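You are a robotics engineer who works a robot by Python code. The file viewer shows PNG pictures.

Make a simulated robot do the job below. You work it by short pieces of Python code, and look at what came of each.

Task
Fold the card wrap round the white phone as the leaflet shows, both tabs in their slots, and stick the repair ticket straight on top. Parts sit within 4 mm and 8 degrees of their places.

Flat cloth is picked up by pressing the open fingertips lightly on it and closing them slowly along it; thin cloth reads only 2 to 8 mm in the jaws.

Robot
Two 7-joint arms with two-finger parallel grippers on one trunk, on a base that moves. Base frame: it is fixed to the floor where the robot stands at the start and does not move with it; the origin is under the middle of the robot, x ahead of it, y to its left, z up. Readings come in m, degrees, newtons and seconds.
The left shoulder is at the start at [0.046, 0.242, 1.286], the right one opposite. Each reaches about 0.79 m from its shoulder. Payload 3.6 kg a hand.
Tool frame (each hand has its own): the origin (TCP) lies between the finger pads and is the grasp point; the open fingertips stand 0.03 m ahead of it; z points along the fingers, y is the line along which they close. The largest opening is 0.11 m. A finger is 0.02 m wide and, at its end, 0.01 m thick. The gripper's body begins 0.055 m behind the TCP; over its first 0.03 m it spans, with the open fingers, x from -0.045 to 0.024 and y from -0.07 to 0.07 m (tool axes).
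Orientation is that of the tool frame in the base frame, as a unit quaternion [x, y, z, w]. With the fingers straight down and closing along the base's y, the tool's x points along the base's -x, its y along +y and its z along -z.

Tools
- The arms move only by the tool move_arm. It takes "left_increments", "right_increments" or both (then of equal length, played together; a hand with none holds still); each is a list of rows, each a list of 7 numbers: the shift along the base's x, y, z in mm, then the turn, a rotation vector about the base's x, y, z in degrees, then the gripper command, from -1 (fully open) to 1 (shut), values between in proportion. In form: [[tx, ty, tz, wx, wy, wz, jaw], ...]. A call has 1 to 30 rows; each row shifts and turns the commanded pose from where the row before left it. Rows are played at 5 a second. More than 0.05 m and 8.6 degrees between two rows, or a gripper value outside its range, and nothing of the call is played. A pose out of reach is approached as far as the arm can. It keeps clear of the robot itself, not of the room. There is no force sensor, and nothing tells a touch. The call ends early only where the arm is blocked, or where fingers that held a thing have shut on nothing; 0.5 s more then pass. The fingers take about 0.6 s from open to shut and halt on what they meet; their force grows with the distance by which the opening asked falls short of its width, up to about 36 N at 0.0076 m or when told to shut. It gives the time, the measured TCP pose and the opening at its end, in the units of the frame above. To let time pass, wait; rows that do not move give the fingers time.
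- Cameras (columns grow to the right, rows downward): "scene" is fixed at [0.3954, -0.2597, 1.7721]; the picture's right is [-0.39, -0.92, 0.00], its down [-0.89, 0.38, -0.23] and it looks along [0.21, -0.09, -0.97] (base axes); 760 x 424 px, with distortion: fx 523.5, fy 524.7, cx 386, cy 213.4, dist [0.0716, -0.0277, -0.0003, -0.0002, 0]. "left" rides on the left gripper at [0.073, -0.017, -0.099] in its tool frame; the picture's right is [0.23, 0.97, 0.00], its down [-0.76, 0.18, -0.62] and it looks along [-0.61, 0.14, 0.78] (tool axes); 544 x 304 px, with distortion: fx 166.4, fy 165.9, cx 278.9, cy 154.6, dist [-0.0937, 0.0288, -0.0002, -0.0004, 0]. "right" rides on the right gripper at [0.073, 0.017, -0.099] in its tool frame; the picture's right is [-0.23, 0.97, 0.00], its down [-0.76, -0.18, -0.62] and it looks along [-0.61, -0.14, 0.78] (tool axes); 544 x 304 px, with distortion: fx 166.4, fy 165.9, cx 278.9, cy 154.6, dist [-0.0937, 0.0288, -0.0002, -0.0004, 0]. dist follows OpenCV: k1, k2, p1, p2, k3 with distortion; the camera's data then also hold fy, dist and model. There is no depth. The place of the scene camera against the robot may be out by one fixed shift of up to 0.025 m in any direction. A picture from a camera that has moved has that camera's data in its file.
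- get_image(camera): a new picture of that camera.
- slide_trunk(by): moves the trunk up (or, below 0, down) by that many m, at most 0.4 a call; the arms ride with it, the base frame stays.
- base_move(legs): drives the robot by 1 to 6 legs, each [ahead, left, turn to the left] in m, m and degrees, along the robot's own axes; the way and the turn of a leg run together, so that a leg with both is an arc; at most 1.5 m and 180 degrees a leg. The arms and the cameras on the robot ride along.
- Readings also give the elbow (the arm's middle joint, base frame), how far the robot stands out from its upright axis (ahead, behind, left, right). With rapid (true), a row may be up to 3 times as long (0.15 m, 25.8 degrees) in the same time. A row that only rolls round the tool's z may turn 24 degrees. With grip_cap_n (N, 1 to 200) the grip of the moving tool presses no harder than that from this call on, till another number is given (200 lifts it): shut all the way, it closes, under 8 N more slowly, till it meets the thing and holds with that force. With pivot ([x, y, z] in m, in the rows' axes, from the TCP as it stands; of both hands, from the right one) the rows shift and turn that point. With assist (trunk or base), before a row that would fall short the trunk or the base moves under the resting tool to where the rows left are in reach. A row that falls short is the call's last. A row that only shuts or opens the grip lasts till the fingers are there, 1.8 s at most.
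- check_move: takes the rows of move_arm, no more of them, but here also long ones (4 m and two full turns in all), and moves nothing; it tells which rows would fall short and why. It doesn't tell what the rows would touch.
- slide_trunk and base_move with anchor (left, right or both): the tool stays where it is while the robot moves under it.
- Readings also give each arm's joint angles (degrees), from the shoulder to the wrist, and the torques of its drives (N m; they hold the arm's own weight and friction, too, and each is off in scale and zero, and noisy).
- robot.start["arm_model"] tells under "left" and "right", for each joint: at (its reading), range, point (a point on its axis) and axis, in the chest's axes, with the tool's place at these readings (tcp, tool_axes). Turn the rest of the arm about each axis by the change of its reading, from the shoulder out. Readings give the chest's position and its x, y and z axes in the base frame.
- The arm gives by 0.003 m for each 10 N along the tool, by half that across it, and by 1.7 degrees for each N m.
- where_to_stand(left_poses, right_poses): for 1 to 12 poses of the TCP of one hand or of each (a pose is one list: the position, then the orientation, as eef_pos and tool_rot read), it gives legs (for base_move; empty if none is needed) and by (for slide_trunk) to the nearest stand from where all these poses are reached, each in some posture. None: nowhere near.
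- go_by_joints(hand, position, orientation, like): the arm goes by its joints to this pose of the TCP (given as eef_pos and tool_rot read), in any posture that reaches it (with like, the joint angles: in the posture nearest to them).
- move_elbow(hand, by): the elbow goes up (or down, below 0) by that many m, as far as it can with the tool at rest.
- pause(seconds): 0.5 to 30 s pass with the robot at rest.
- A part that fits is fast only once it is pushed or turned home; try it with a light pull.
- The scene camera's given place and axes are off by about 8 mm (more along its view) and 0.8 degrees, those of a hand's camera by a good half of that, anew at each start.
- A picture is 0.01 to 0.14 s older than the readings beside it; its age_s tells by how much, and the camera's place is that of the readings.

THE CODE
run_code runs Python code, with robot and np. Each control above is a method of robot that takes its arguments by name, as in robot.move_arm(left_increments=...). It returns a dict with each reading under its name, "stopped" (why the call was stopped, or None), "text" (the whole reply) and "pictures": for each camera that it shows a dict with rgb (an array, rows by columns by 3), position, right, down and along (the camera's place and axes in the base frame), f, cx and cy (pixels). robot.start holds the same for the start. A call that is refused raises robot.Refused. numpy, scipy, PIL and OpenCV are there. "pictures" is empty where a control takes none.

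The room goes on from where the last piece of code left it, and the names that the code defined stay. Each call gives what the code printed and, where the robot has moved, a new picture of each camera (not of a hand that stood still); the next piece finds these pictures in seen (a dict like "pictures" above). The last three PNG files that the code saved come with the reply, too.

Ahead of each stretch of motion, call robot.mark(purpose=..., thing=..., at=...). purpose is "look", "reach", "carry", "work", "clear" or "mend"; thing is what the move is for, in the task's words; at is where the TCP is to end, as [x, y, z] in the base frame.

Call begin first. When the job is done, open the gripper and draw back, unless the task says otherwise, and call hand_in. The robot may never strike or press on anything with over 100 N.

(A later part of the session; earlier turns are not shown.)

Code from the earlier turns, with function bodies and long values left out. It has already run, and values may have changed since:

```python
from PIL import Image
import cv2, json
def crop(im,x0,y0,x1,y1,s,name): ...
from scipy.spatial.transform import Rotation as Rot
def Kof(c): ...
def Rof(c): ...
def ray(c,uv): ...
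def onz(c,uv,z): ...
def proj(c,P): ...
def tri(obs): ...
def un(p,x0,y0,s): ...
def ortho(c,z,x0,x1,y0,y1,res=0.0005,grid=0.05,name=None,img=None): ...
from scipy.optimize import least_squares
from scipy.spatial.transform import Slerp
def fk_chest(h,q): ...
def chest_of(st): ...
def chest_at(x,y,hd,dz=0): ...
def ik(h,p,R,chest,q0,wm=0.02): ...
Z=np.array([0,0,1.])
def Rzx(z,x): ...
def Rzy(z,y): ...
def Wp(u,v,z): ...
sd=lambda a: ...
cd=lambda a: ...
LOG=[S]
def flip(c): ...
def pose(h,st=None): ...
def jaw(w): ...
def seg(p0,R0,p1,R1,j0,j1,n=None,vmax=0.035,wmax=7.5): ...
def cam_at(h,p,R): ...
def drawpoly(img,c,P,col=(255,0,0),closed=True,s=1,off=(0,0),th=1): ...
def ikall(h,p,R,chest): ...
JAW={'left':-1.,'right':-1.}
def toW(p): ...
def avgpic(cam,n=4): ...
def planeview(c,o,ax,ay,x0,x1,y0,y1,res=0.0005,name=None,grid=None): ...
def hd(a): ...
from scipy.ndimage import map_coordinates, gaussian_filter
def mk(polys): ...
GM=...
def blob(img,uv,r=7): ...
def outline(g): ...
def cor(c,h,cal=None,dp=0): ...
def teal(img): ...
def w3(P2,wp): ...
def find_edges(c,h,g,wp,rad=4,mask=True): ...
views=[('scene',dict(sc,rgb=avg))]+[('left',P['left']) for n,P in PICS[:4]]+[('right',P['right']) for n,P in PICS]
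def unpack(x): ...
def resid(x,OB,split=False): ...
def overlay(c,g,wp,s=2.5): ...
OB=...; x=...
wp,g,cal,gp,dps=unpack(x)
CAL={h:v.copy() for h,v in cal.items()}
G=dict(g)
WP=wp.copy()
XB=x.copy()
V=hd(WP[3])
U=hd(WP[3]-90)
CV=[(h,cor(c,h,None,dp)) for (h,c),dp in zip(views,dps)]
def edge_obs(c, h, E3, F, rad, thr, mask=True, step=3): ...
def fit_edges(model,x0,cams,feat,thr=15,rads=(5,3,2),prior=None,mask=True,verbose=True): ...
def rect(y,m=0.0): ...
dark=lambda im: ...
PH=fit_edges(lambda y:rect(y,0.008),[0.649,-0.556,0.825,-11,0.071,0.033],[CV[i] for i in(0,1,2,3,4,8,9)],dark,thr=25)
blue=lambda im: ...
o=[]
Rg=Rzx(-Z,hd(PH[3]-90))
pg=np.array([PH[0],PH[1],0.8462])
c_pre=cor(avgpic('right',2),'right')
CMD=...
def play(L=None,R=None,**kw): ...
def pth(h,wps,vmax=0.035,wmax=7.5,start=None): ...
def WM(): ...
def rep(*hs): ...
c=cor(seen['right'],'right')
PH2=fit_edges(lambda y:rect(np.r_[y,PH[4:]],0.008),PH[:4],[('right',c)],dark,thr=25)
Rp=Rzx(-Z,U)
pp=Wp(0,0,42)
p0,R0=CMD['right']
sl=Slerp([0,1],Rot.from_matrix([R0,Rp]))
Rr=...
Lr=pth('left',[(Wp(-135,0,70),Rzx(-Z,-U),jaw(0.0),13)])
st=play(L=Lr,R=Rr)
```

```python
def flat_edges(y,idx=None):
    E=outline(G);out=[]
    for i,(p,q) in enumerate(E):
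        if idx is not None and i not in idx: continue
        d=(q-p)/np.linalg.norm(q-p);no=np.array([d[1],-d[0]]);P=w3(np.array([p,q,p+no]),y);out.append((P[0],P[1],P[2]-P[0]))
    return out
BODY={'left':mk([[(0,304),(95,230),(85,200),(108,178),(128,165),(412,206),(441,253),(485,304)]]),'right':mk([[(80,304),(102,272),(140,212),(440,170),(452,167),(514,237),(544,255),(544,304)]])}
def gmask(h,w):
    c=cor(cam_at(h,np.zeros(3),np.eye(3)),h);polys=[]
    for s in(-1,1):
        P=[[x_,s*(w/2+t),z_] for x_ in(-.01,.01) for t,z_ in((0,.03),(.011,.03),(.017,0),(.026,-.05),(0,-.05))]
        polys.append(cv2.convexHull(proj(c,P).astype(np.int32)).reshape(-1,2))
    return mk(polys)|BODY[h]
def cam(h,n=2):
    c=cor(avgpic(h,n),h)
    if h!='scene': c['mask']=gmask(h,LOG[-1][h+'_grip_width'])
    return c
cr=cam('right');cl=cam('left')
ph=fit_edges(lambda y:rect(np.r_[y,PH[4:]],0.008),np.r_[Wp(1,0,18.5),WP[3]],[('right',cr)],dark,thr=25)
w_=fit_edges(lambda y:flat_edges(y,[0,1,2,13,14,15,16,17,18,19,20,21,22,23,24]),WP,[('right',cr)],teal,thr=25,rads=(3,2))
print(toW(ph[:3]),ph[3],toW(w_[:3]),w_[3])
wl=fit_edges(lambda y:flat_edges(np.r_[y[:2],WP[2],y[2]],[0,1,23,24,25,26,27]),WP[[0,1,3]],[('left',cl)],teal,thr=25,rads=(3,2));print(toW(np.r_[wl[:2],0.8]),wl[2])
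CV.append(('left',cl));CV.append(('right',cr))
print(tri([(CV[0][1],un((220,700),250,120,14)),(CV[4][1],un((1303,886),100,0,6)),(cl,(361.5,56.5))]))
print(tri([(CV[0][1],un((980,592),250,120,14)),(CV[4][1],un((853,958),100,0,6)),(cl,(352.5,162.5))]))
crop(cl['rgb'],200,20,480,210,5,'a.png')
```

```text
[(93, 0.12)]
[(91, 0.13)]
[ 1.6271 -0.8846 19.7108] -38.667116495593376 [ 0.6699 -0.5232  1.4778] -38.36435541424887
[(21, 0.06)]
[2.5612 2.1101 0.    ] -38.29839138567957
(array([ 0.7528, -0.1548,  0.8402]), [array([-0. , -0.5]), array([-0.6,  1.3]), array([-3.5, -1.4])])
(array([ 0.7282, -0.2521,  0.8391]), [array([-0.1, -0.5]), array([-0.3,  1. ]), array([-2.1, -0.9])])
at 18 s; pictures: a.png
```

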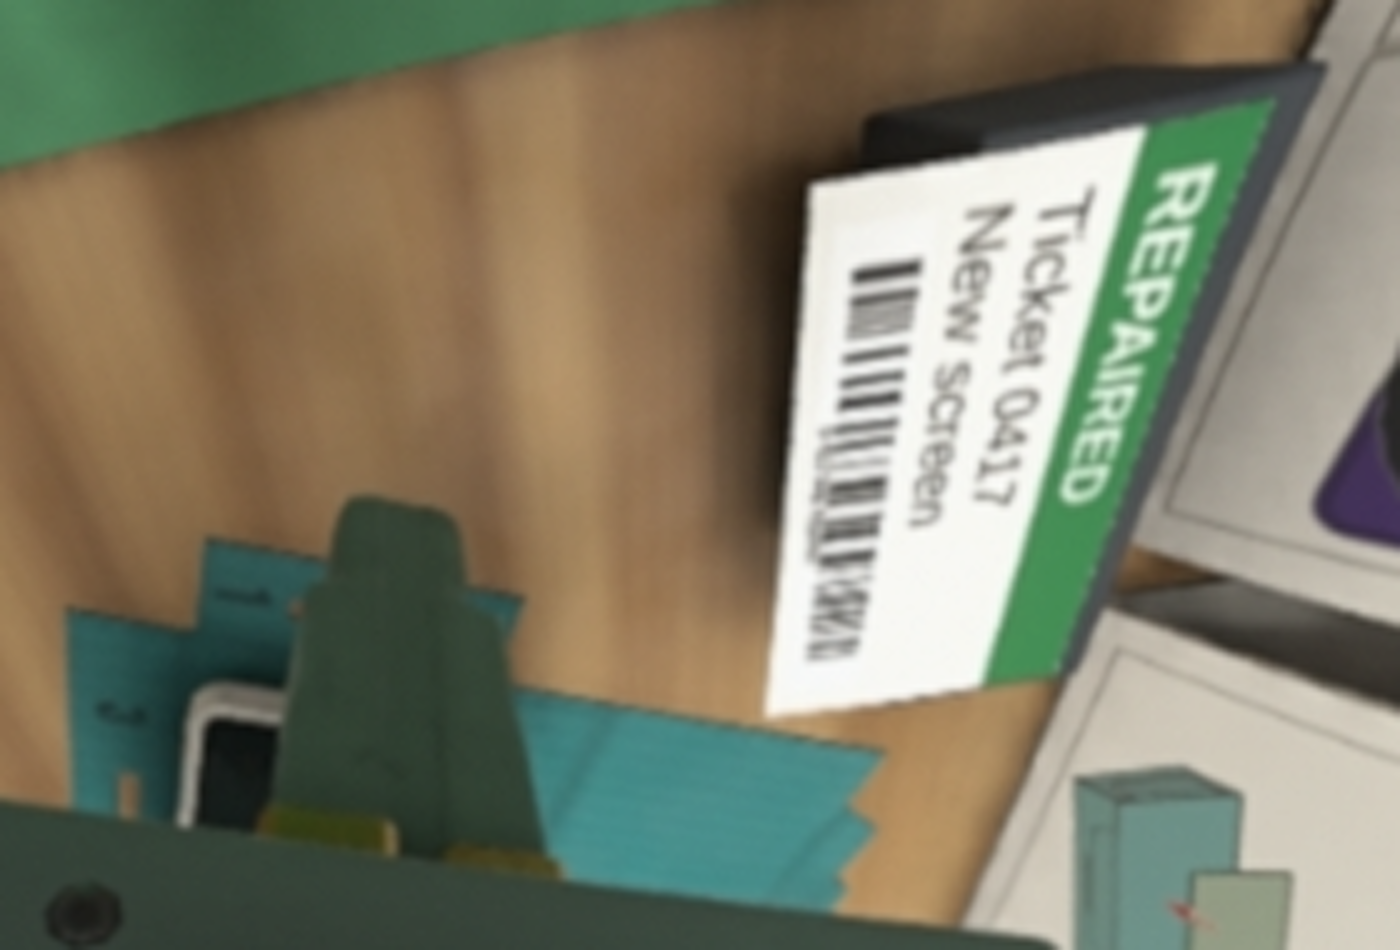

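```python
def dW(u,v,z): return (U*u+V*v+Z*z)/1000
def rotv(ax,a): return Rot.from_rotvec(np.array(ax)*a,degrees=True).as_matrix()
p0,R0=CMD['right'];p1=p0+dW(-1,0.4,-10.2)
st=play(R=pth('right',[(p1,rotv(Z,0.3)@R0,None,3),(None,None,None,1),(None,None,jaw(0.094),1)]));rep('right')
robot.mark(purpose='work',thing='card wrap (hold it down)',at=list(Wp(55,0,29.5)))
st=play(R=pth('right',[(p1+dW(4,0,6),None,None,1),(Wp(54,0,37),None,None,2),(Wp(54,0,29.5),None,None,2)]));rep('right')
```

```text
right t 19.3 W [ 1.   1.5 31.1] tip [0.9 1.4 1.1] err [ 2.   1.1 -0.7] [-0.2  0.2 -0.4] w 0.0947 
   q [70.3, 6.1, -91.1, 87.0, 94.8, -102.1, 48.2] tau [8.73, -2.83, 4.71, 2.94, 0.05, 0.41, 0.06]
right t 20.6 W [55.4  0.9 31.2] tip [55.2  0.8  1.2] err [1.4 0.9 1.7] [-0.1  0.3 -0.4] w 0.0941 
   q [69.9, 15.9, -92.6, 99.8, 93.7, -102.0, 51.6] tau [7.86, -1.58, 3.88, 1.84, -0.14, 0.16, -0.02]
at 21 s; pictures: scene, right
```

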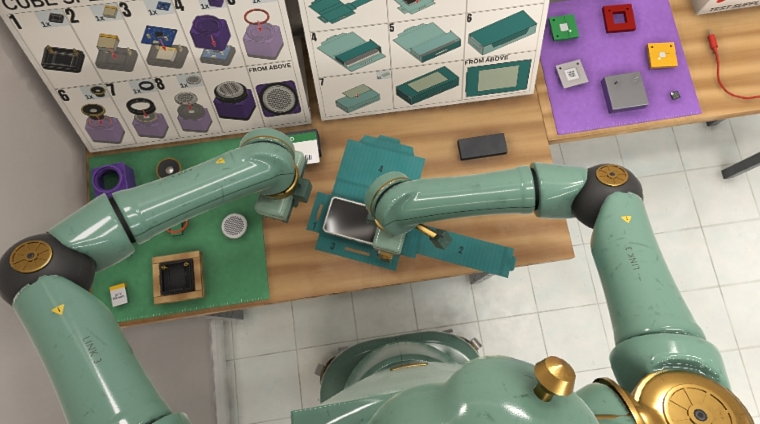

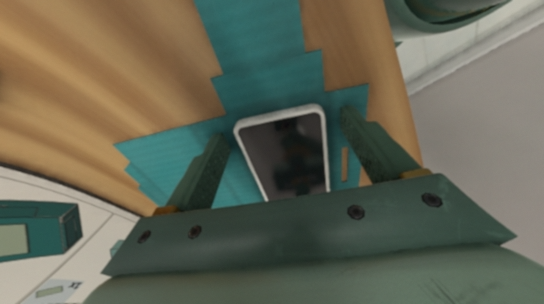

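```python
cr=cam('right')
ph=fit_edges(lambda y:rect(np.r_[y,PH[4:]],0.008),np.r_[Wp(0,0,9.5),WP[3]],[('right',cr)],dark,thr=25)
w_=fit_edges(lambda y:flat_edges(y),WP,[('right',cr)],teal,thr=25,rads=(3,2))
print(toW(ph[:3]),ph[3],toW(w_[:3]),w_[3]);CV.append(('right',cr))
robot.mark(purpose='reach',thing='wall 1 of the card wrap',at=list(Wp(-119,0,30)))
st=play(L=pth('left',[(Wp(-120,0,36),None,None,3),(Wp(-120,0,28.3),None,None,3)]));rep()
cl=cam('left');CV.append(('left',cl))
wl=fit_edges(lambda y:flat_edges(y,[0,1,23,24,25,26,27]),WP,[('left',cl)],teal,thr=15,rads=(4,2));print(toW(wl[:3]),wl[3])
crop(cl['rgb'],180,60,400,210,6,'a.png')
```

```text
[(51, 0.09)]
[(42, 0.08)]
[ 0.2689  0.3545 11.5889] -38.48133334331658 [ 1.2694 -3.2341  4.7499] -38.20062608195936
left t 22.0 W [-118.3   -0.4   30. ] tip [-118.2   -0.7    0. ] err [ 1.7 -0.4  1.7] [-0.5 -0.2 -0.1] w 0.0 
   q [83.0, 32.0, -104.7, 96.7, 98.5, -82.8, -21.5] tau [13.72, 0.52, 7.22, -0.43, -0.31, -0.28, 0.03]
right t 22.0 W [55.4  0.9 31.2] tip [55.3  0.8  1.2] err [1.4 0.9 1.7] [-0.2  0.2 -0.4] w 0.0941 
   q [70.0, 15.9, -92.7, 99.7, 93.8, -102.1, 51.7] tau [7.57, -1.25, 4.33, 1.86, -0.34, 0.26, -0.06]
[(53, 0.19)]
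[-0.3532  2.3449  2.5516] -38.30961546798468
at 22 s; pictures: scene, left, a.png
```

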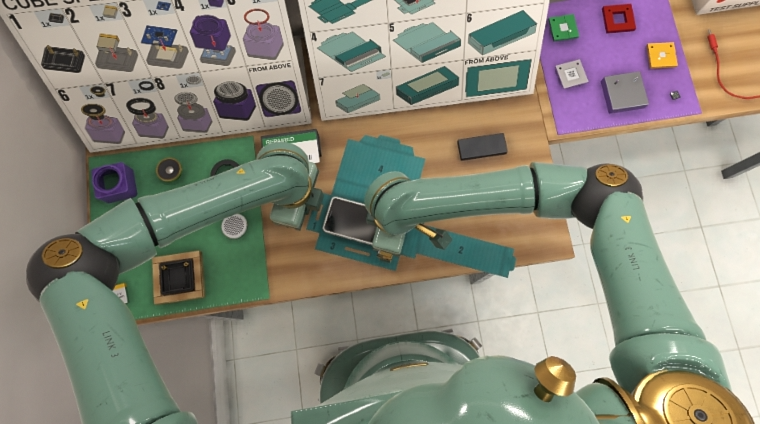

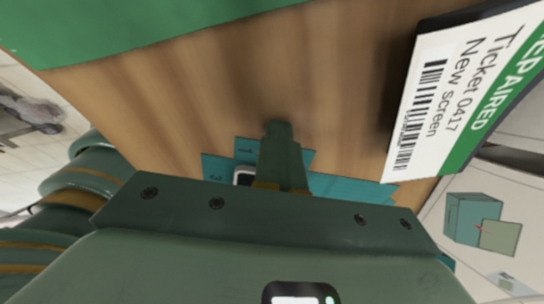

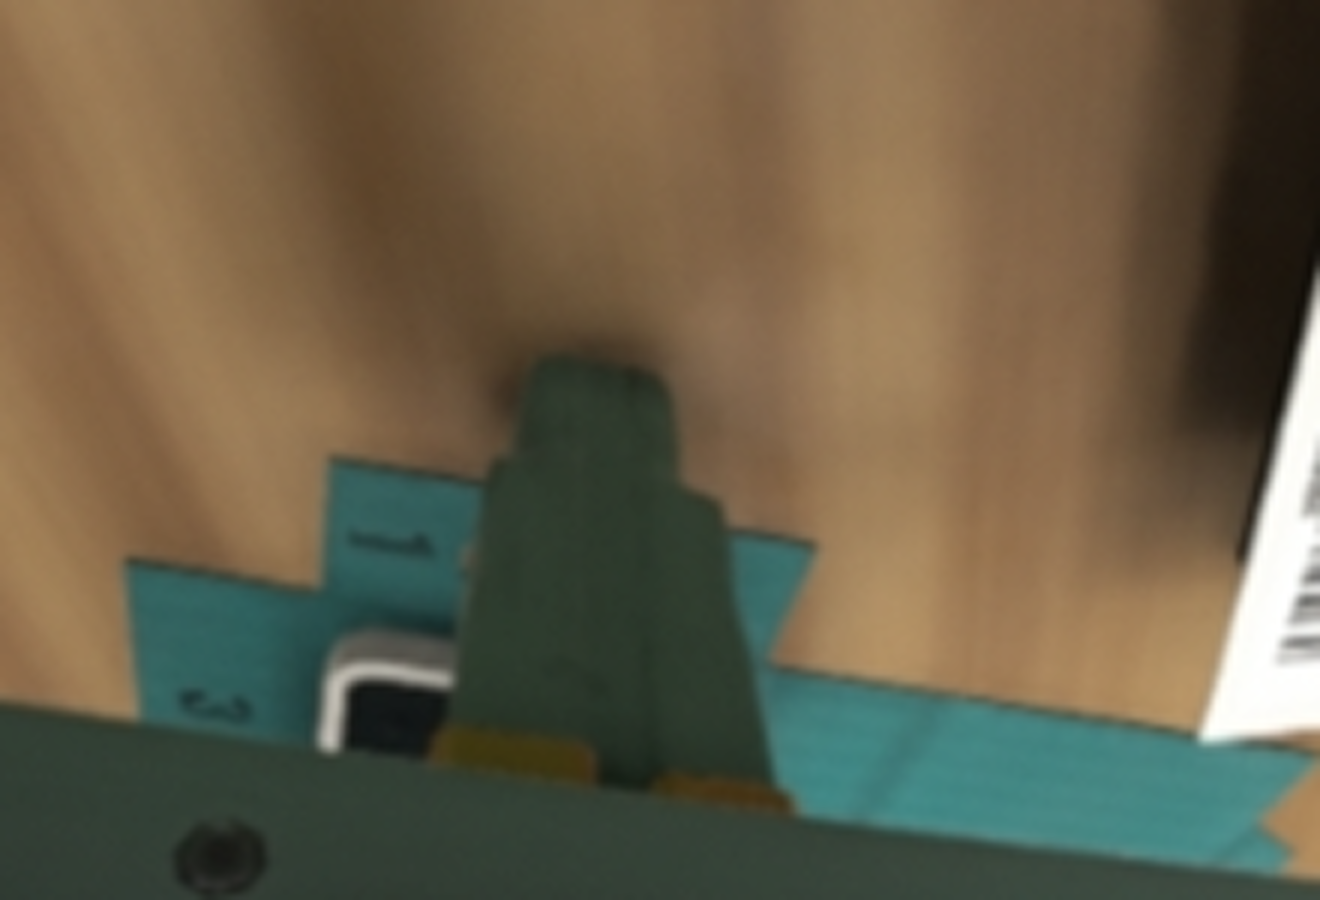

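```python
def uncor(c,h):
    k=CAL[h];R=cv2.Rodrigues(k[3:6])[0].T@Rof(c);d=dict(c)
    d.update(position=c['position']-R.T@k[:3],right=R[0],down=R[1],along=R[2],f=c['f']/(1+k[6]),fy=c['fy']/(1+k[6]));return d
views=views[:10]+[(h,uncor(c,h)) for h,c in CV[10:]]
def find_edges(c,h,g,wp,rad=4):
    global G
    G=dict(g);return edge_obs(c,h,flat_edges(wp),teal(c['rgb']),rad,15,c.get('mask',True))
x=np.r_[XB,np.zeros(3*(len(views)-10))]
for it,rad in enumerate((4,2.5)):
    wp,g,cal,gp,dps=unpack(x)
    OB=[find_edges(cor(c,h,cal[h],dp),h,g,wp,rad) for (h,c),dp in zip(views,dps)]
    s=least_squares(resid,x,args=(OB,),loss='soft_l1',f_scale=2,x_scale='jac',max_nfev=25);x=s.x
    print([(len(r),round(float(np.sqrt(np.mean(r**2))*.5),2)) for r in resid(x,OB,True) if len(r)])
wp,g,cal,gp,dps=unpack(x);print(wp,toW(wp[:3]),{k:round(float(v),1) for k,v in g.items()},cal,gp,dps@WM().T*1000,sep='\n')
crop((255*(cr['rgb']/255.)**.7).astype(np.uint8),180,60,400,210,6,'a.png')
```

```text
[(207, 0.08), (113, 0.11), (177, 0.16), (194, 0.11), (194, 0.12), (26, 0.15), (94, 0.15), (64, 0.13), (77, 0.15), (81, 0.15), (50, 0.13), (153, 0.15), (157, 0.15), (51, 0.18), (8, 0.16), (8, 0.54), (8, 0.18), (8, 0.13)]
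[(208, 0.09), (113, 0.12), (177, 0.16), (195, 0.11), (194, 0.12), (26, 0.14), (93, 0.15), (62, 0.14), (76, 0.15), (81, 0.15), (50, 0.12), (154, 0.16), (158, 0.16), (53, 0.18), (8, 0.15), (8, 0.54), (8, 0.17), (8, 0.13)]
[  0.5939  -0.2861   0.8014 -38.2896]
[0.4191 0.5179 1.4266]
{'a': 77.8, 'b': 37.8, 'h1': 26.6, 'h2': 28.5, 'sw': 27.9, 'ls': 160.6, 'f2': 12.6, 't2': 7.4, 'tw0': 14.7, 'tw1': 12.2, 'h3': 31.7, 'h4': 32.3, 'll': 85.3, 'f4': 16.5, 't4': 8.1, 'fw0': 55.9, 'fw1': 47.9, 'uw0': 23.2, 'uw1': 19.8, 's1a': 8.9, 's1b': 15.3, 's1w': 16.1, 's3a': 12.1, 's3b': 18.2, 's3w': 23.9}
{'scene': array([-0.0146,  0.0116,  0.0039,  0.0072, -0.0014, -0.002 ,  0.0001]), 'left': array([ 0.0022,  0.0012,  0.0035, -0.0034,  0.0001, -0.0117,  0.0028]), 'right': array([-0.0015, -0.001 ,  0.0108,  0.0017, -0.0042, -0.0056, -0.001 ])}
[ 0.0233  0.0465  0.0255 -0.0643  0.0095  0.0563  0.03  ]
[[-0.0169 -0.0216 -0.008 ]
 [ 0.082  -0.206   0.3774]
 [-0.5811  0.8771  0.8521]
 [ 1.3408 -0.5579  0.7656]
 [ 0.0062 -0.0602 -0.6801]
 [-0.4336  0.6728  0.8425]
 [ 0.0702 -0.0031 -0.4535]
 [-0.4869  0.5092  0.9431]
 [ 0.0193  0.7251 -1.1285]
 [ 0.5059 -0.5646 -0.1583]
 [-0.934  -1.89   -0.8163]
 [-0.3905  1.183   0.4274]
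 [ 0.0469  0.2967 -0.4873]
 [ 0.4999 -1.6228 -0.455 ]]
at 22 s; pictures: a.png
```

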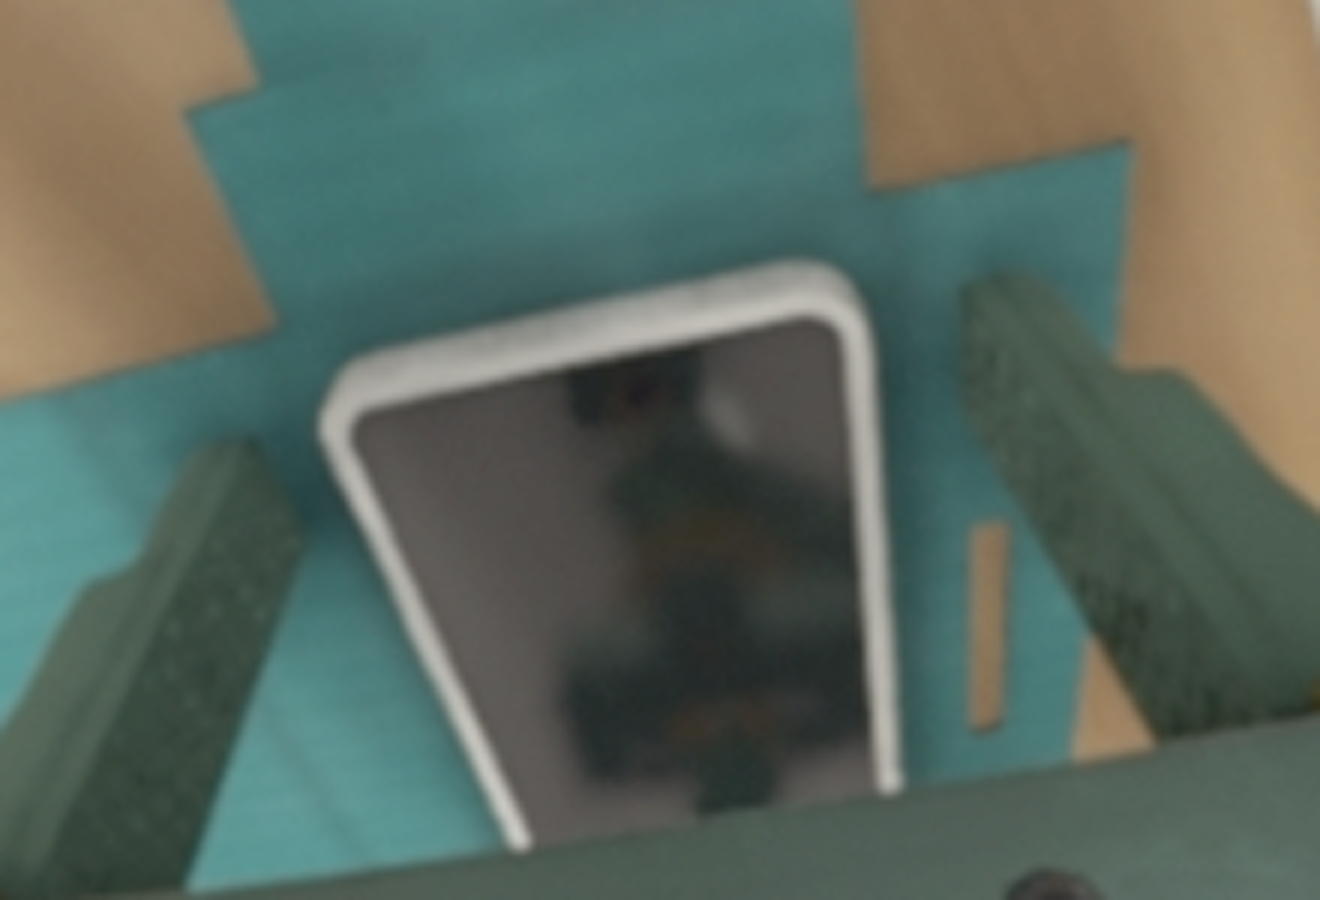

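```python
CAL={h:v.copy() for h,v in cal.items()};G=dict(g);WP=wp.copy();XB=x.copy()
CV=[(h,cor(c,h,None,dp)) for (h,c),dp in zip(views,dps)]
robot.mark(purpose='work',thing='wall 1 of the card wrap',at=list(Wp(-86,0,46)))
w=[(Wp(-114.3,0,27.7),None,None,3)]
for th in(4,10,18,27,36): w.append((Wp(-114.3+26.6*(1-cd(th))+0.6*th/36,0,28.0+26.0*sd(th)),None,None,1))
st=play(L=pth('left',w));rep()
cl=cam('left');cs=cam('scene')
crop(cl['rgb'],180,60,400,210,6,'a.png');crop(cs['rgb'],270,160,430,280,8,'b.png')
```

```text
left t 23.9 W [-107.3   -0.    44.4] tip [-107.2   -0.2   14.4] err [ 1.3 -0.   1.1] [-0.2 -0.2 -0.2] w 0.0 
   q [84.7, 31.4, -104.6, 98.8, 100.0, -84.4, -18.6] tau [14.82, -0.3, 7.26, 0.01, -0.02, -0.47, 0.07]
right t 23.9 W [55.4  0.9 31.2] tip [55.3  0.8  1.2] err [1.4 0.9 1.7] [-0.2  0.2 -0.4] w 0.0941 
   q [70.0, 15.9, -92.6, 99.7, 93.8, -102.1, 51.6] tau [8.0, -1.01, 3.99, 2.09, -0.28, 0.14, 0.06]
at 24 s; pictures: scene, left, a.png, b.png
```

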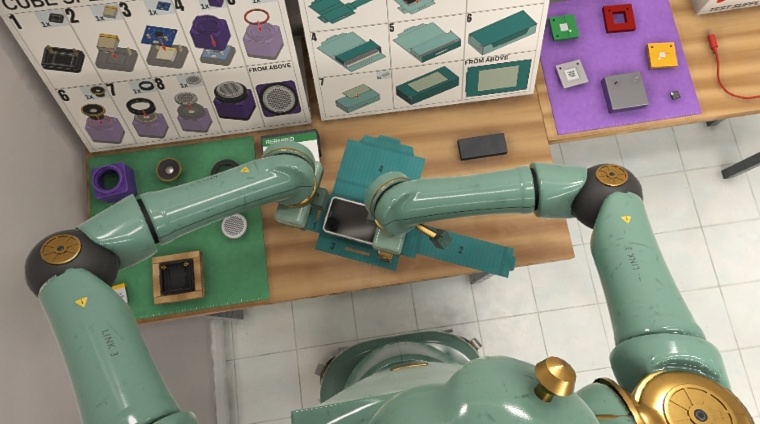

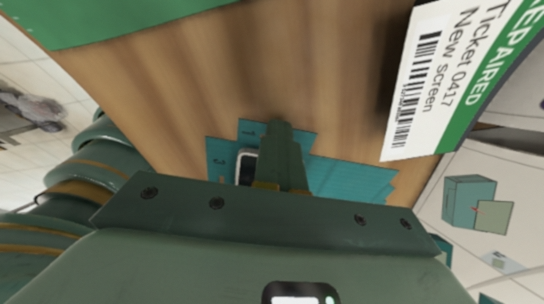

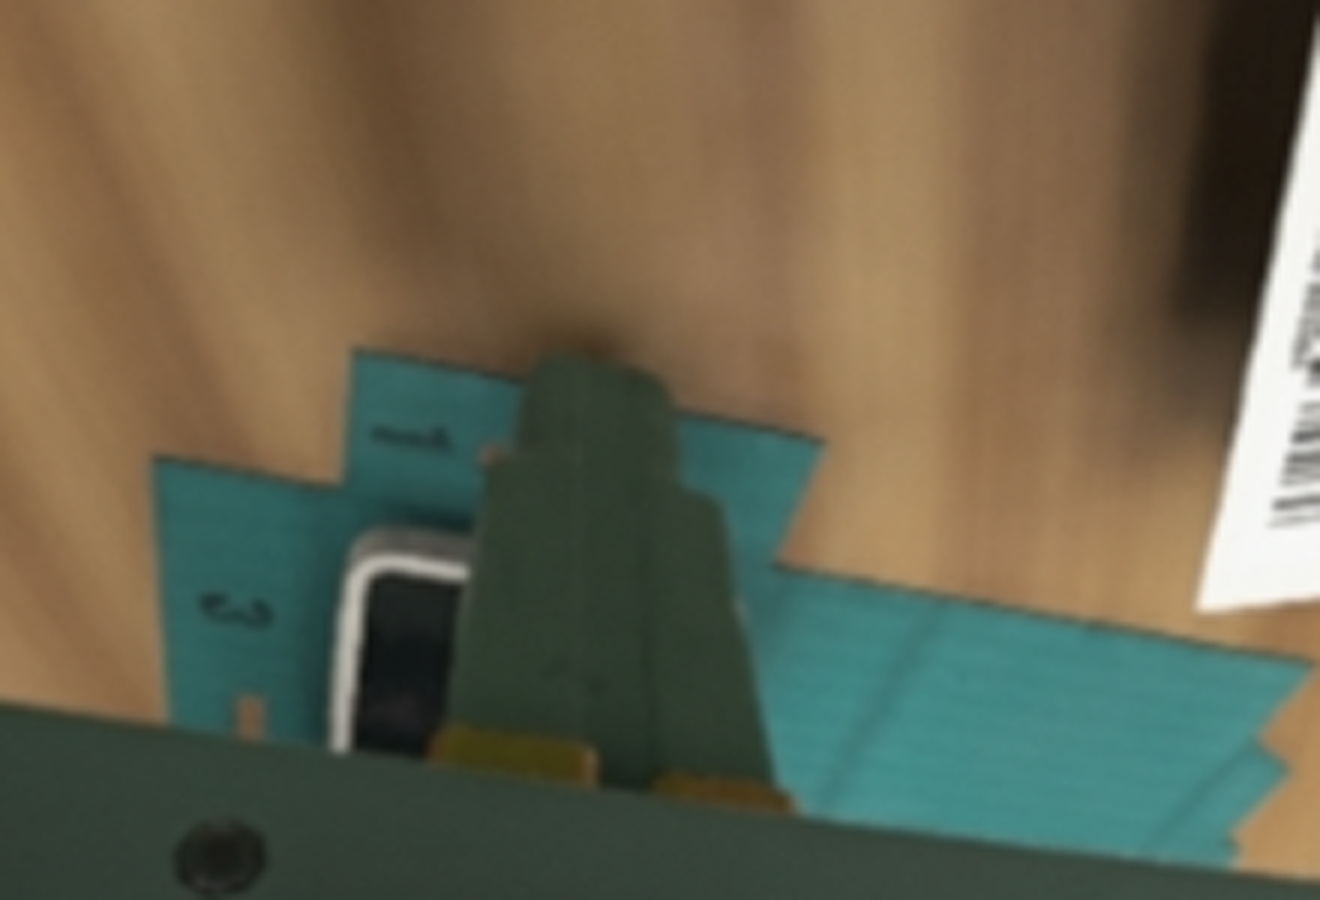

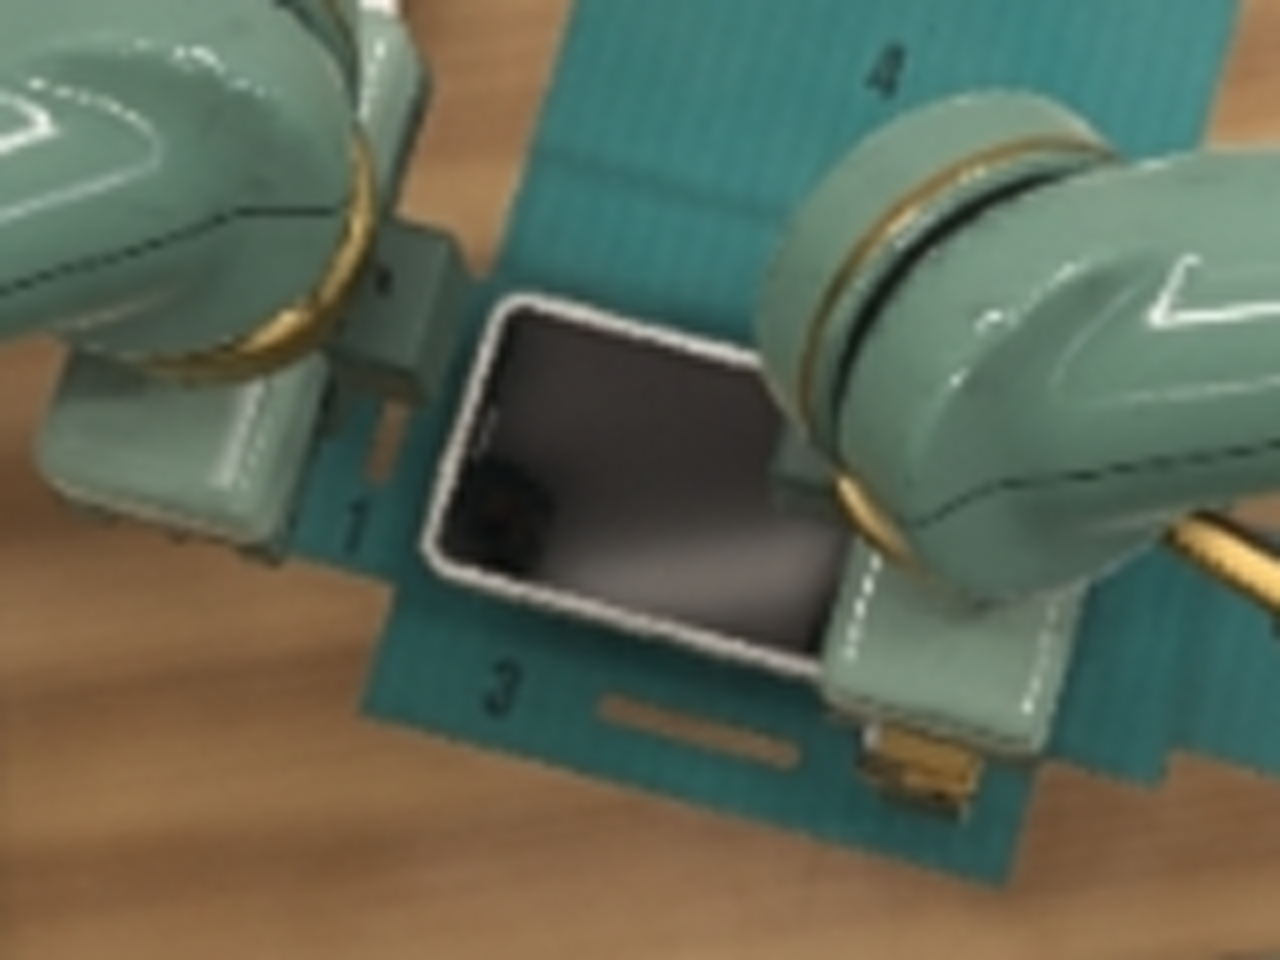

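```python
def frame(y): return np.array([y[0],y[1],0.800]),hd(y[2]-90),hd(y[2])
HZ=0.0008
def wall_edges(y,which,ang,slot=True):
    c,u,v=frame(y);g=G
    if which==1: o=c-u*g['a']/1000;d=-u;s=v;hw=g['b'];H=g['h1'];sa,sb,sw=g['s1a'],g['s1b'],g['s1w']
    else: o=c-v*g['b']/1000;d=-v;s=u;hw=g['a'];H=g['h3'];sa,sb,sw=g['s3a'],g['s3b'],g['s3w']
    o=o+Z*HZ;e=d*cd(ang)+Z*sd(ang);P=lambda a,b:o+(s*a+e*b)/1000
    E=[(P(-hw,0),P(-hw,H),-s),(P(hw,0),P(hw,H),s),(P(-hw,H),P(hw,H),e)]
    if slot: E+=[(P(-sw,sa),P(sw,sa),e),(P(-sw,sb),P(sw,sb),-e),(P(-sw,sa),P(-sw,sb),s),(P(sw,sa),P(sw,sb),-s)]
    return E
ws=fit_edges(lambda y:flat_edges(np.r_[y[:2],WP[2],y[2]]),WP[[0,1,3]],[('scene',cs)],teal,thr=15,rads=(3,2));print(toW(np.r_[ws[:2],0.8]),ws[2])
wl=fit_edges(lambda y:flat_edges(np.r_[y[:2],WP[2]-.0005,y[2]],[0,1,23,24])+wall_edges(y,1,y[3],False),np.r_[WP[[0,1,3]],0],[('left',cl)],teal,thr=15,rads=(4,2));print(toW(np.r_[wl[:2],0.8]),wl[2:])
wl=fit_edges(lambda y:flat_edges(np.r_[y[:2],WP[2]-.0005,y[2]],[0,1,23,24])+wall_edges(y,1,y[3],False),np.r_[WP[[0,1,3]],0],[('left',cor(views[13][1],'left'))],teal,thr=15,rads=(4,2));print(toW(np.r_[wl[:2],0.8]),wl[2:])
```

```text
[(167, 0.11)]
[0.4799 0.4999 0.    ] -38.2645632686781
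[(64, 0.35)]
[0.9876 1.702  0.    ] [-38.4751   0.3558]
[(52, 0.34)]
[0.6808 1.8925 0.    ] [-38.3488   0.2564]
at 24 s; pictures: none, as the robot has not moved
```

```python
def about(p,R,piv,ax,a):
    M=rotv(ax,a);return piv+M@(p-piv),M@R
robot.mark(purpose='mend',thing='wall 1 of the card wrap',at=list(Wp(-96,0,30)))
pr,Rr0=CMD['right'];piv=pr+Rr0@np.array([0.0095,0,0.0285])
print(np.round(toW(about(pr,Rr0,piv,V,30)[0]),1))
Rr=pth('right',[about(pr,Rr0,piv,V,a)+(None,1) for a in np.linspace(0,30,8)[1:]])
Lr=pth('left',[(Wp(-97.3,-1.5,40),None,jaw(0.090),3),(Wp(-97.3,-1.5,33),None,None,2),(Wp(-97.3,-1.5,26.8),None,None,2)])
st=play(L=Lr,R=Rr);rep()
st=play(L=[[0,0,0,0,0,0,jaw(0.066)]],grip_cap_n=7);rep('left')
cl=cam('left');crop(cl['rgb'],180,60,400,210,6,'a.png')
```

```text
[69.5 -0.  30.4]
left t 25.9 W [-94.9  -1.5  30.7] tip [-94.9  -1.5   0.7] err [ 2.4 -0.   3.9] [ 0.1 -0.1 -0.1] w 0.0891 
   q [82.9, 29.7, -105.1, 98.1, 97.4, -83.3, -17.2] tau [13.56, 0.02, 6.52, -0.83, -0.25, -0.44, -0.03]
right t 25.9 W [68.8 -0.9 32.9] tip [53.6 -0.9  7. ] err [-0.8 -0.9  2.5] [-0.2  0.4 -0.2] w 0.0942 
   q [54.5, 34.9, -83.4, 116.4, 61.6, -69.5, 35.2] tau [5.89, 2.44, 3.33, 2.75, -0.18, -0.04, -0.03]
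left t 27.1 W [-95.1  -1.   30.7] tip [-95.1  -1.1   0.7] err [2.2 0.5 3.9] [-0.1  0.1  0.1] w 0.0755 
   q [82.9, 29.6, -105.1, 98.0, 97.4, -83.3, -17.1] tau [11.73, 0.51, 5.63, 0.35, 0.04, -0.37, 0.11]
at 27 s; pictures: scene, right, left, a.png
```

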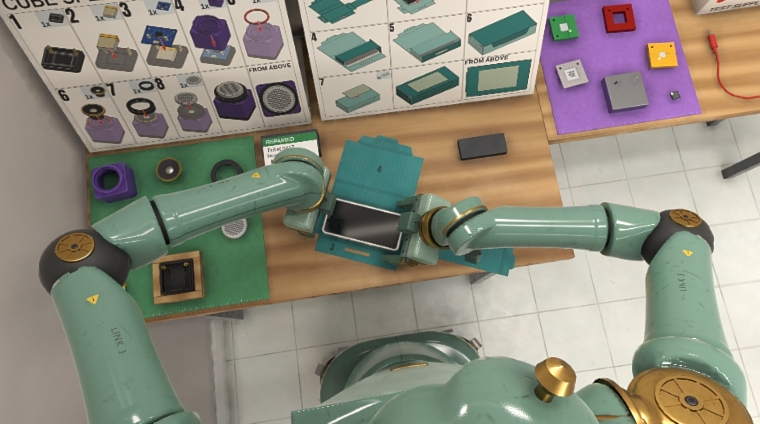

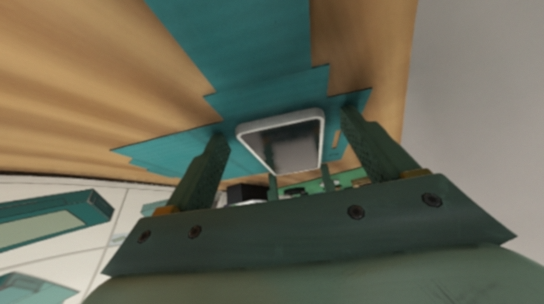

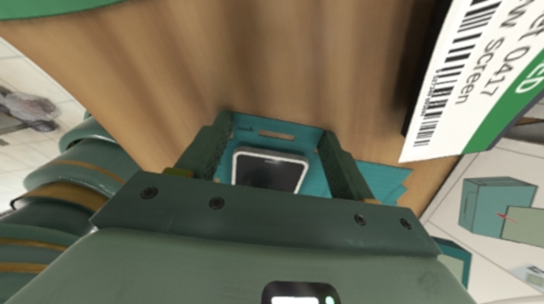

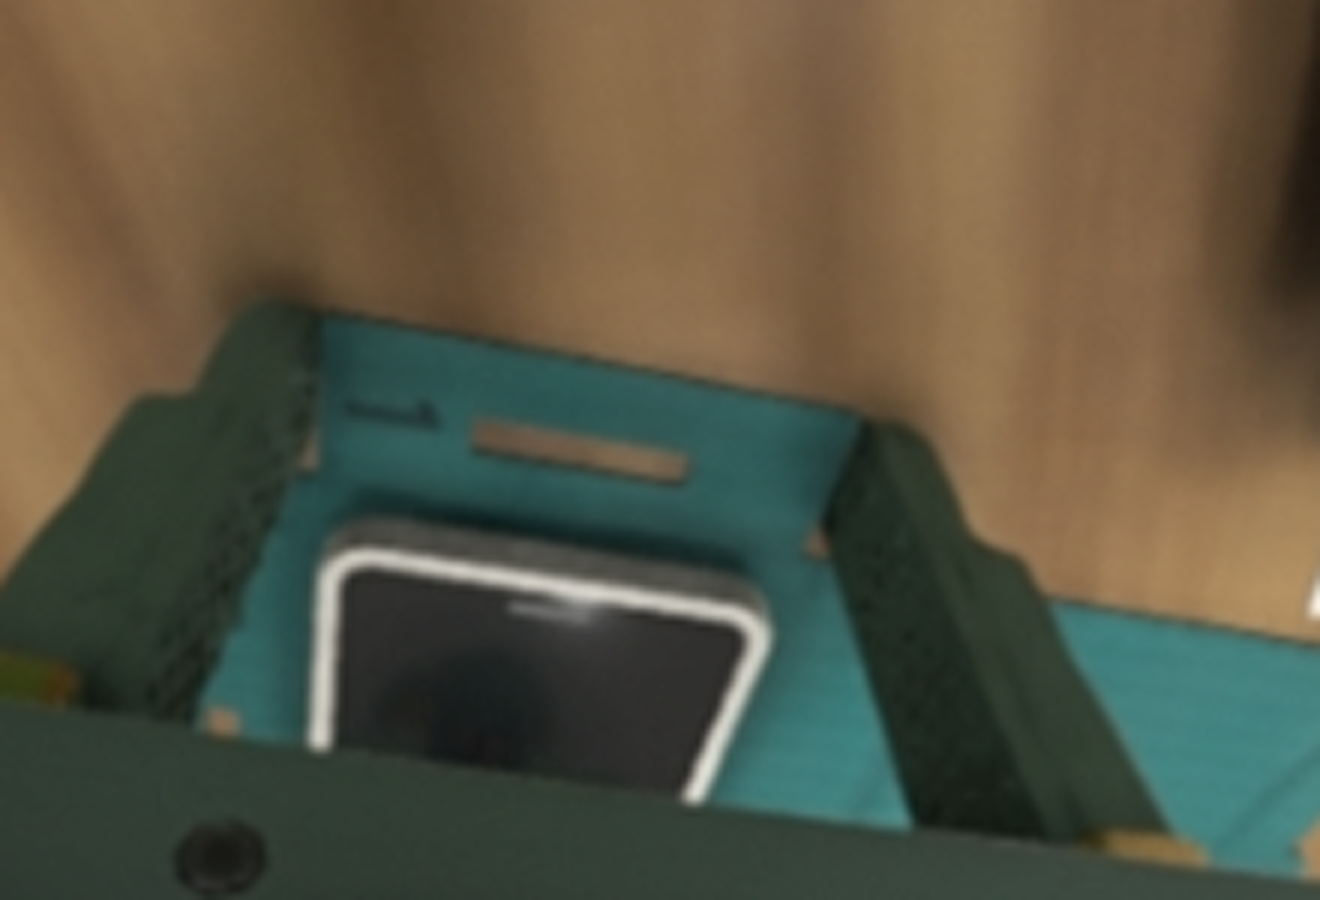

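```python
cs=cam('scene')
ws=fit_edges(lambda y:flat_edges(np.r_[y[:2],WP[2],y[2]],[0,1,15,16,17,18,19,20,21,22,23,24,32,33,34,35]),WP[[0,1,3]],[('scene',cs)],teal,thr=15,rads=(4,2));print(toW(np.r_[ws[:2],0.8]),ws[2])
wl=fit_edges(lambda y:flat_edges(np.r_[y[:2],WP[2]-.0005,y[2]],[23,24])+wall_edges(y,1,0),ws,[('left',cl)],teal,thr=15,rads=(3,2));print(toW(np.r_[wl[:2],0.8]),wl[2:])
c_,u_,v_=frame(wl);off=pose('left')[0]-CMD['left'][0];off[2]=0.0015
piv=c_-u_*G['a']/1000+Z*0.001-off
pl0,Rl0=CMD['left'];pl0=pl0+Z*0.0017
print(toW(piv),toW(pl0))
robot.mark(purpose='work',thing='wall 1 of the card wrap',at=list(about(pl0,Rl0,piv,V,40)[0]))
st=play(L=pth('left',[about(pl0,Rl0,piv,V,a)+(None,1) for a in (0,3,8,14,20,26,32,37,40)]));rep()
cl=cam('left');crop(cl['rgb'],180,60,400,210,6,'a.png');cr=cam('right');crop(cr['rgb'],200,90,380,210,7,'b.png')
```

```text
[(82, 0.1)]
[-0.539  -0.7072  0.    ] -37.518818964279816
[(62, 0.3)]
[ 0.1194 -1.03    0.    ] [-37.7363]
[-79.8921  -2.1825  -0.5   ] [-97.3  -1.5  28.5]
STOPPED stopped in row 9 (left hand): the held thing left the tool; the commanded pose is now the measured one t: 29.7
left_eef_pos: [0.6386, -0.2248, 0.8346]
left_tool_rot: [0.85, 0.413, 0.293, -0.144]
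left_grip_width: 0.0675
left_joint angles: [90.6, 2.8, -124.4, 91.3, 105.3, -112.4, 19.9]
left_joint torques: [14.49, -0.11, 6.16, -0.73, -0.3, -0.91, 0.09]
left_elbow: [0.6097, -0.0852, 1.1516]
right_eef_pos: [0.5501, -0.3389, 0.833]
right_tool_rot: [-0.424, 0.866, 0.116, 0.236]
right_grip_width: 0.0944
right_joint angles: [54.6, 35.0, -83.5, 116.5, 61.8, -69.5, 35.0]
right_joint torques: [7.32, 0.53, 4.35, 3.13, -0.19, 0.32, 0.01]
right_elbow: [0.3506, -0.6698, 1.0226]
left joints allow a turn about the tool's z of: [200.0, -160.0]
trunk travel left (down, up): [-0.32, 0.443]
robot x, y, heading: [0.19, -0.2204, -14.1]
stands out: [0.488, 0.296, 0.31, 0.46]
chest position: [0.2348, -0.2302, 1.206]
chest axes: [[0.9612, -0.243, -0.1304], [0.2451, 0.9695, 0.0001], [0.1264, -0.032, 0.9915]]
stopped in row 9 (left hand): the held thing left the tool; the commanded pose is now the measured one
left t 29.7 W [-75.4  -2.3  34.6] tip [-93.9  -2.4  11. ] err [-0.8 -0.8  1.7] [-0.2 -1.9  0.1] w 0.0675 
   q [90.6, 2.8, -124.4, 91.3, 105.3, -112.4, 19.9] tau [14.49, -0.11, 6.16, -0.73, -0.3, -0.91, 0.09]
right t 29.7 W [69.  -1.2 33. ] tip [53.8 -1.4  7.2] err [-0.5 -1.2  2.6] [-0.2  0.5  0.1] w 0.0944 
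   q [54.6, 35.0, -83.5, 116.5, 61.8, -69.5, 35.0] tau [7.32, 0.53, 4.35, 3.13, -0.19, 0.32, 0.01]
at 30 s; pictures: scene, left, a.png, b.png
```

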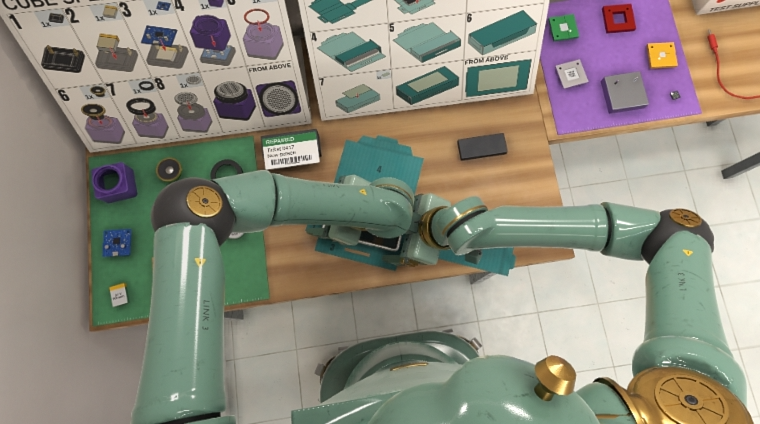

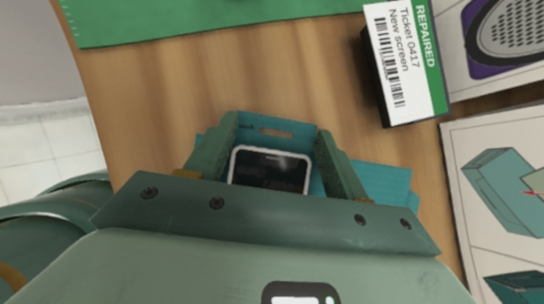

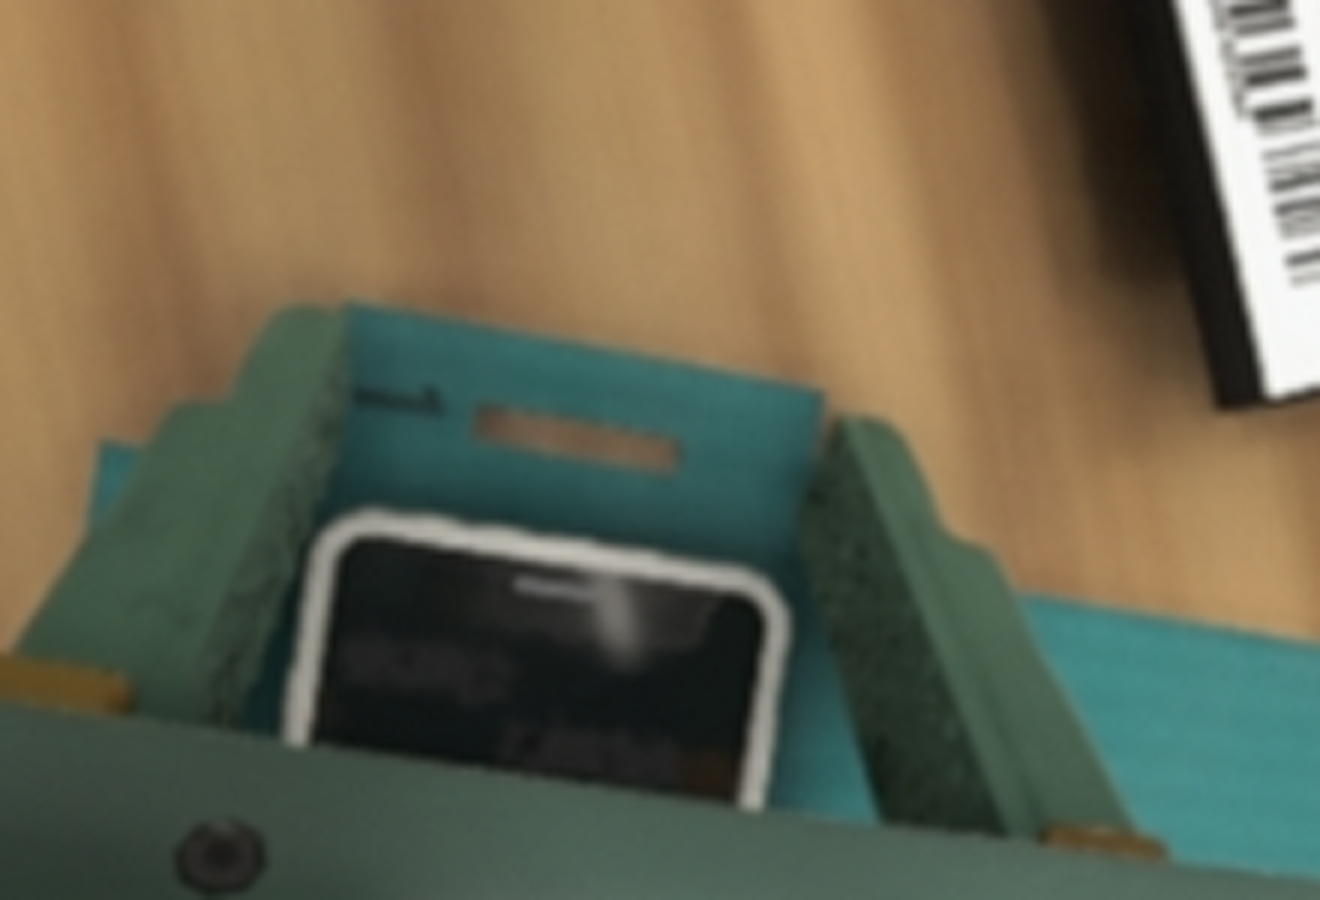

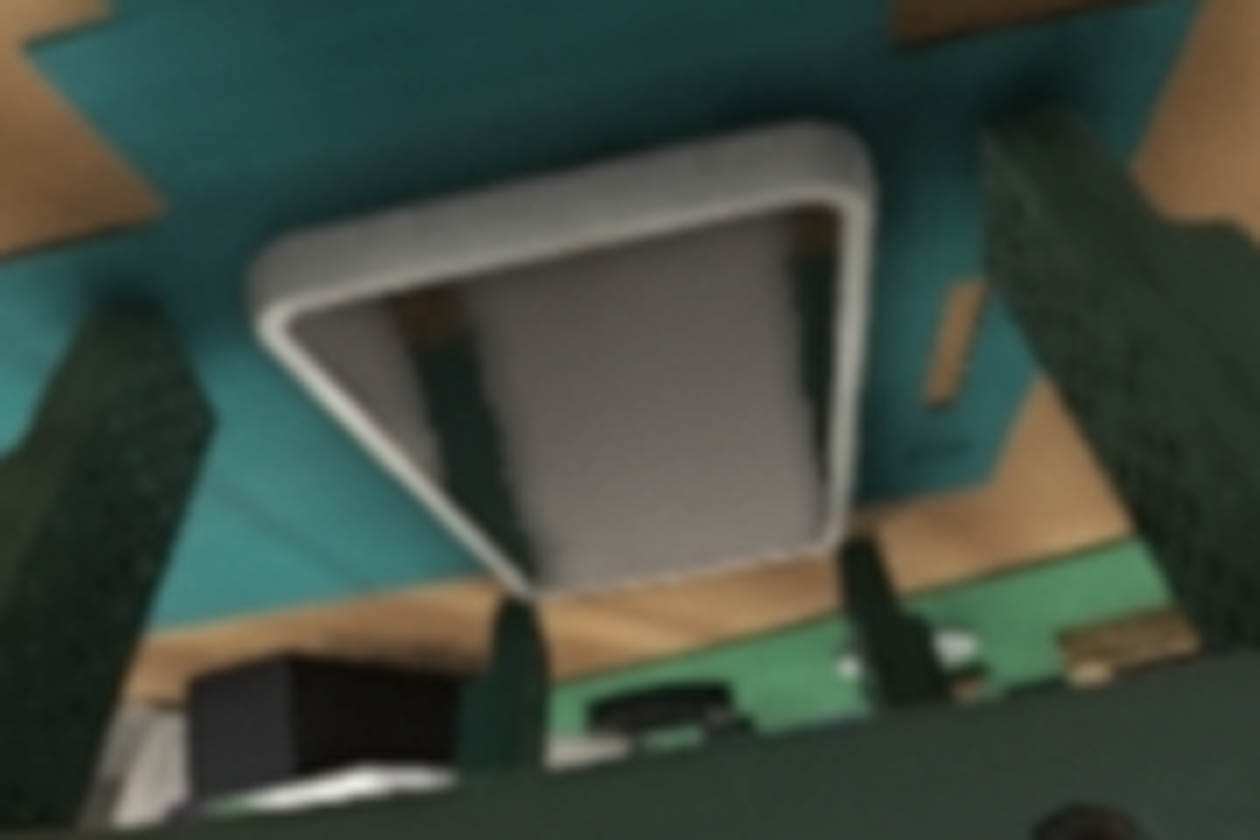

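```python
CMD['left']=pose('left')
wl=fit_edges(lambda y:flat_edges(np.r_[y[:2],WP[2]-.0005,y[2]],[0,1,22,23,24])+wall_edges(y,1,y[3]),np.r_[ws,0],[('left',cl),('right',cr)],teal,thr=15,rads=(4,2));print(toW(np.r_[wl[:2],0.8]),wl[2:])
wl=fit_edges(lambda y:flat_edges(np.r_[y[:2],WP[2]-.0005,y[2]],[0,1,22,23,24])+wall_edges(y,1,y[3]),np.r_[ws,0],[('left',dict(cl,mask=BODY['left']))],teal,thr=20,rads=(3,2));print(toW(np.r_[wl[:2],0.8]),wl[2:])
def show(c,Es,box,s,name=None,gam=0.8):
    x0,y0,x1,y1=box
    img=cv2.resize((255*(c['rgb'][y0:y1,x0:x1]/255.)**gam).astype(np.uint8),None,fx=s,fy=s,interpolation=cv2.INTER_CUBIC)
    for E,col in zip(Es,[(255,0,0),(255,255,0),(0,0,255),(255,0,255),(255,255,255)]):
        for e in E: drawpoly(img,c,e[:2],col,False,s,(x0,y0))
    if name: Image.fromarray(img).save(name)
    return img
show(cl,[wall_edges(wl,1,0)+flat_edges(np.r_[wl[:2],WP[2],wl[2]],[0,1,22,23,24]),wall_edges(wl,1,15)],(180,80,360,190),8,'a.png');
```

```text
[(72, 0.25), (21, 0.56)]
[-0.4265  0.3413  0.    ] [-37.5047   1.5268]
[(66, 0.19)]
[-0.1949  0.5006  0.    ] [-37.3837   4.3299]
at 30 s; pictures: a.png
```

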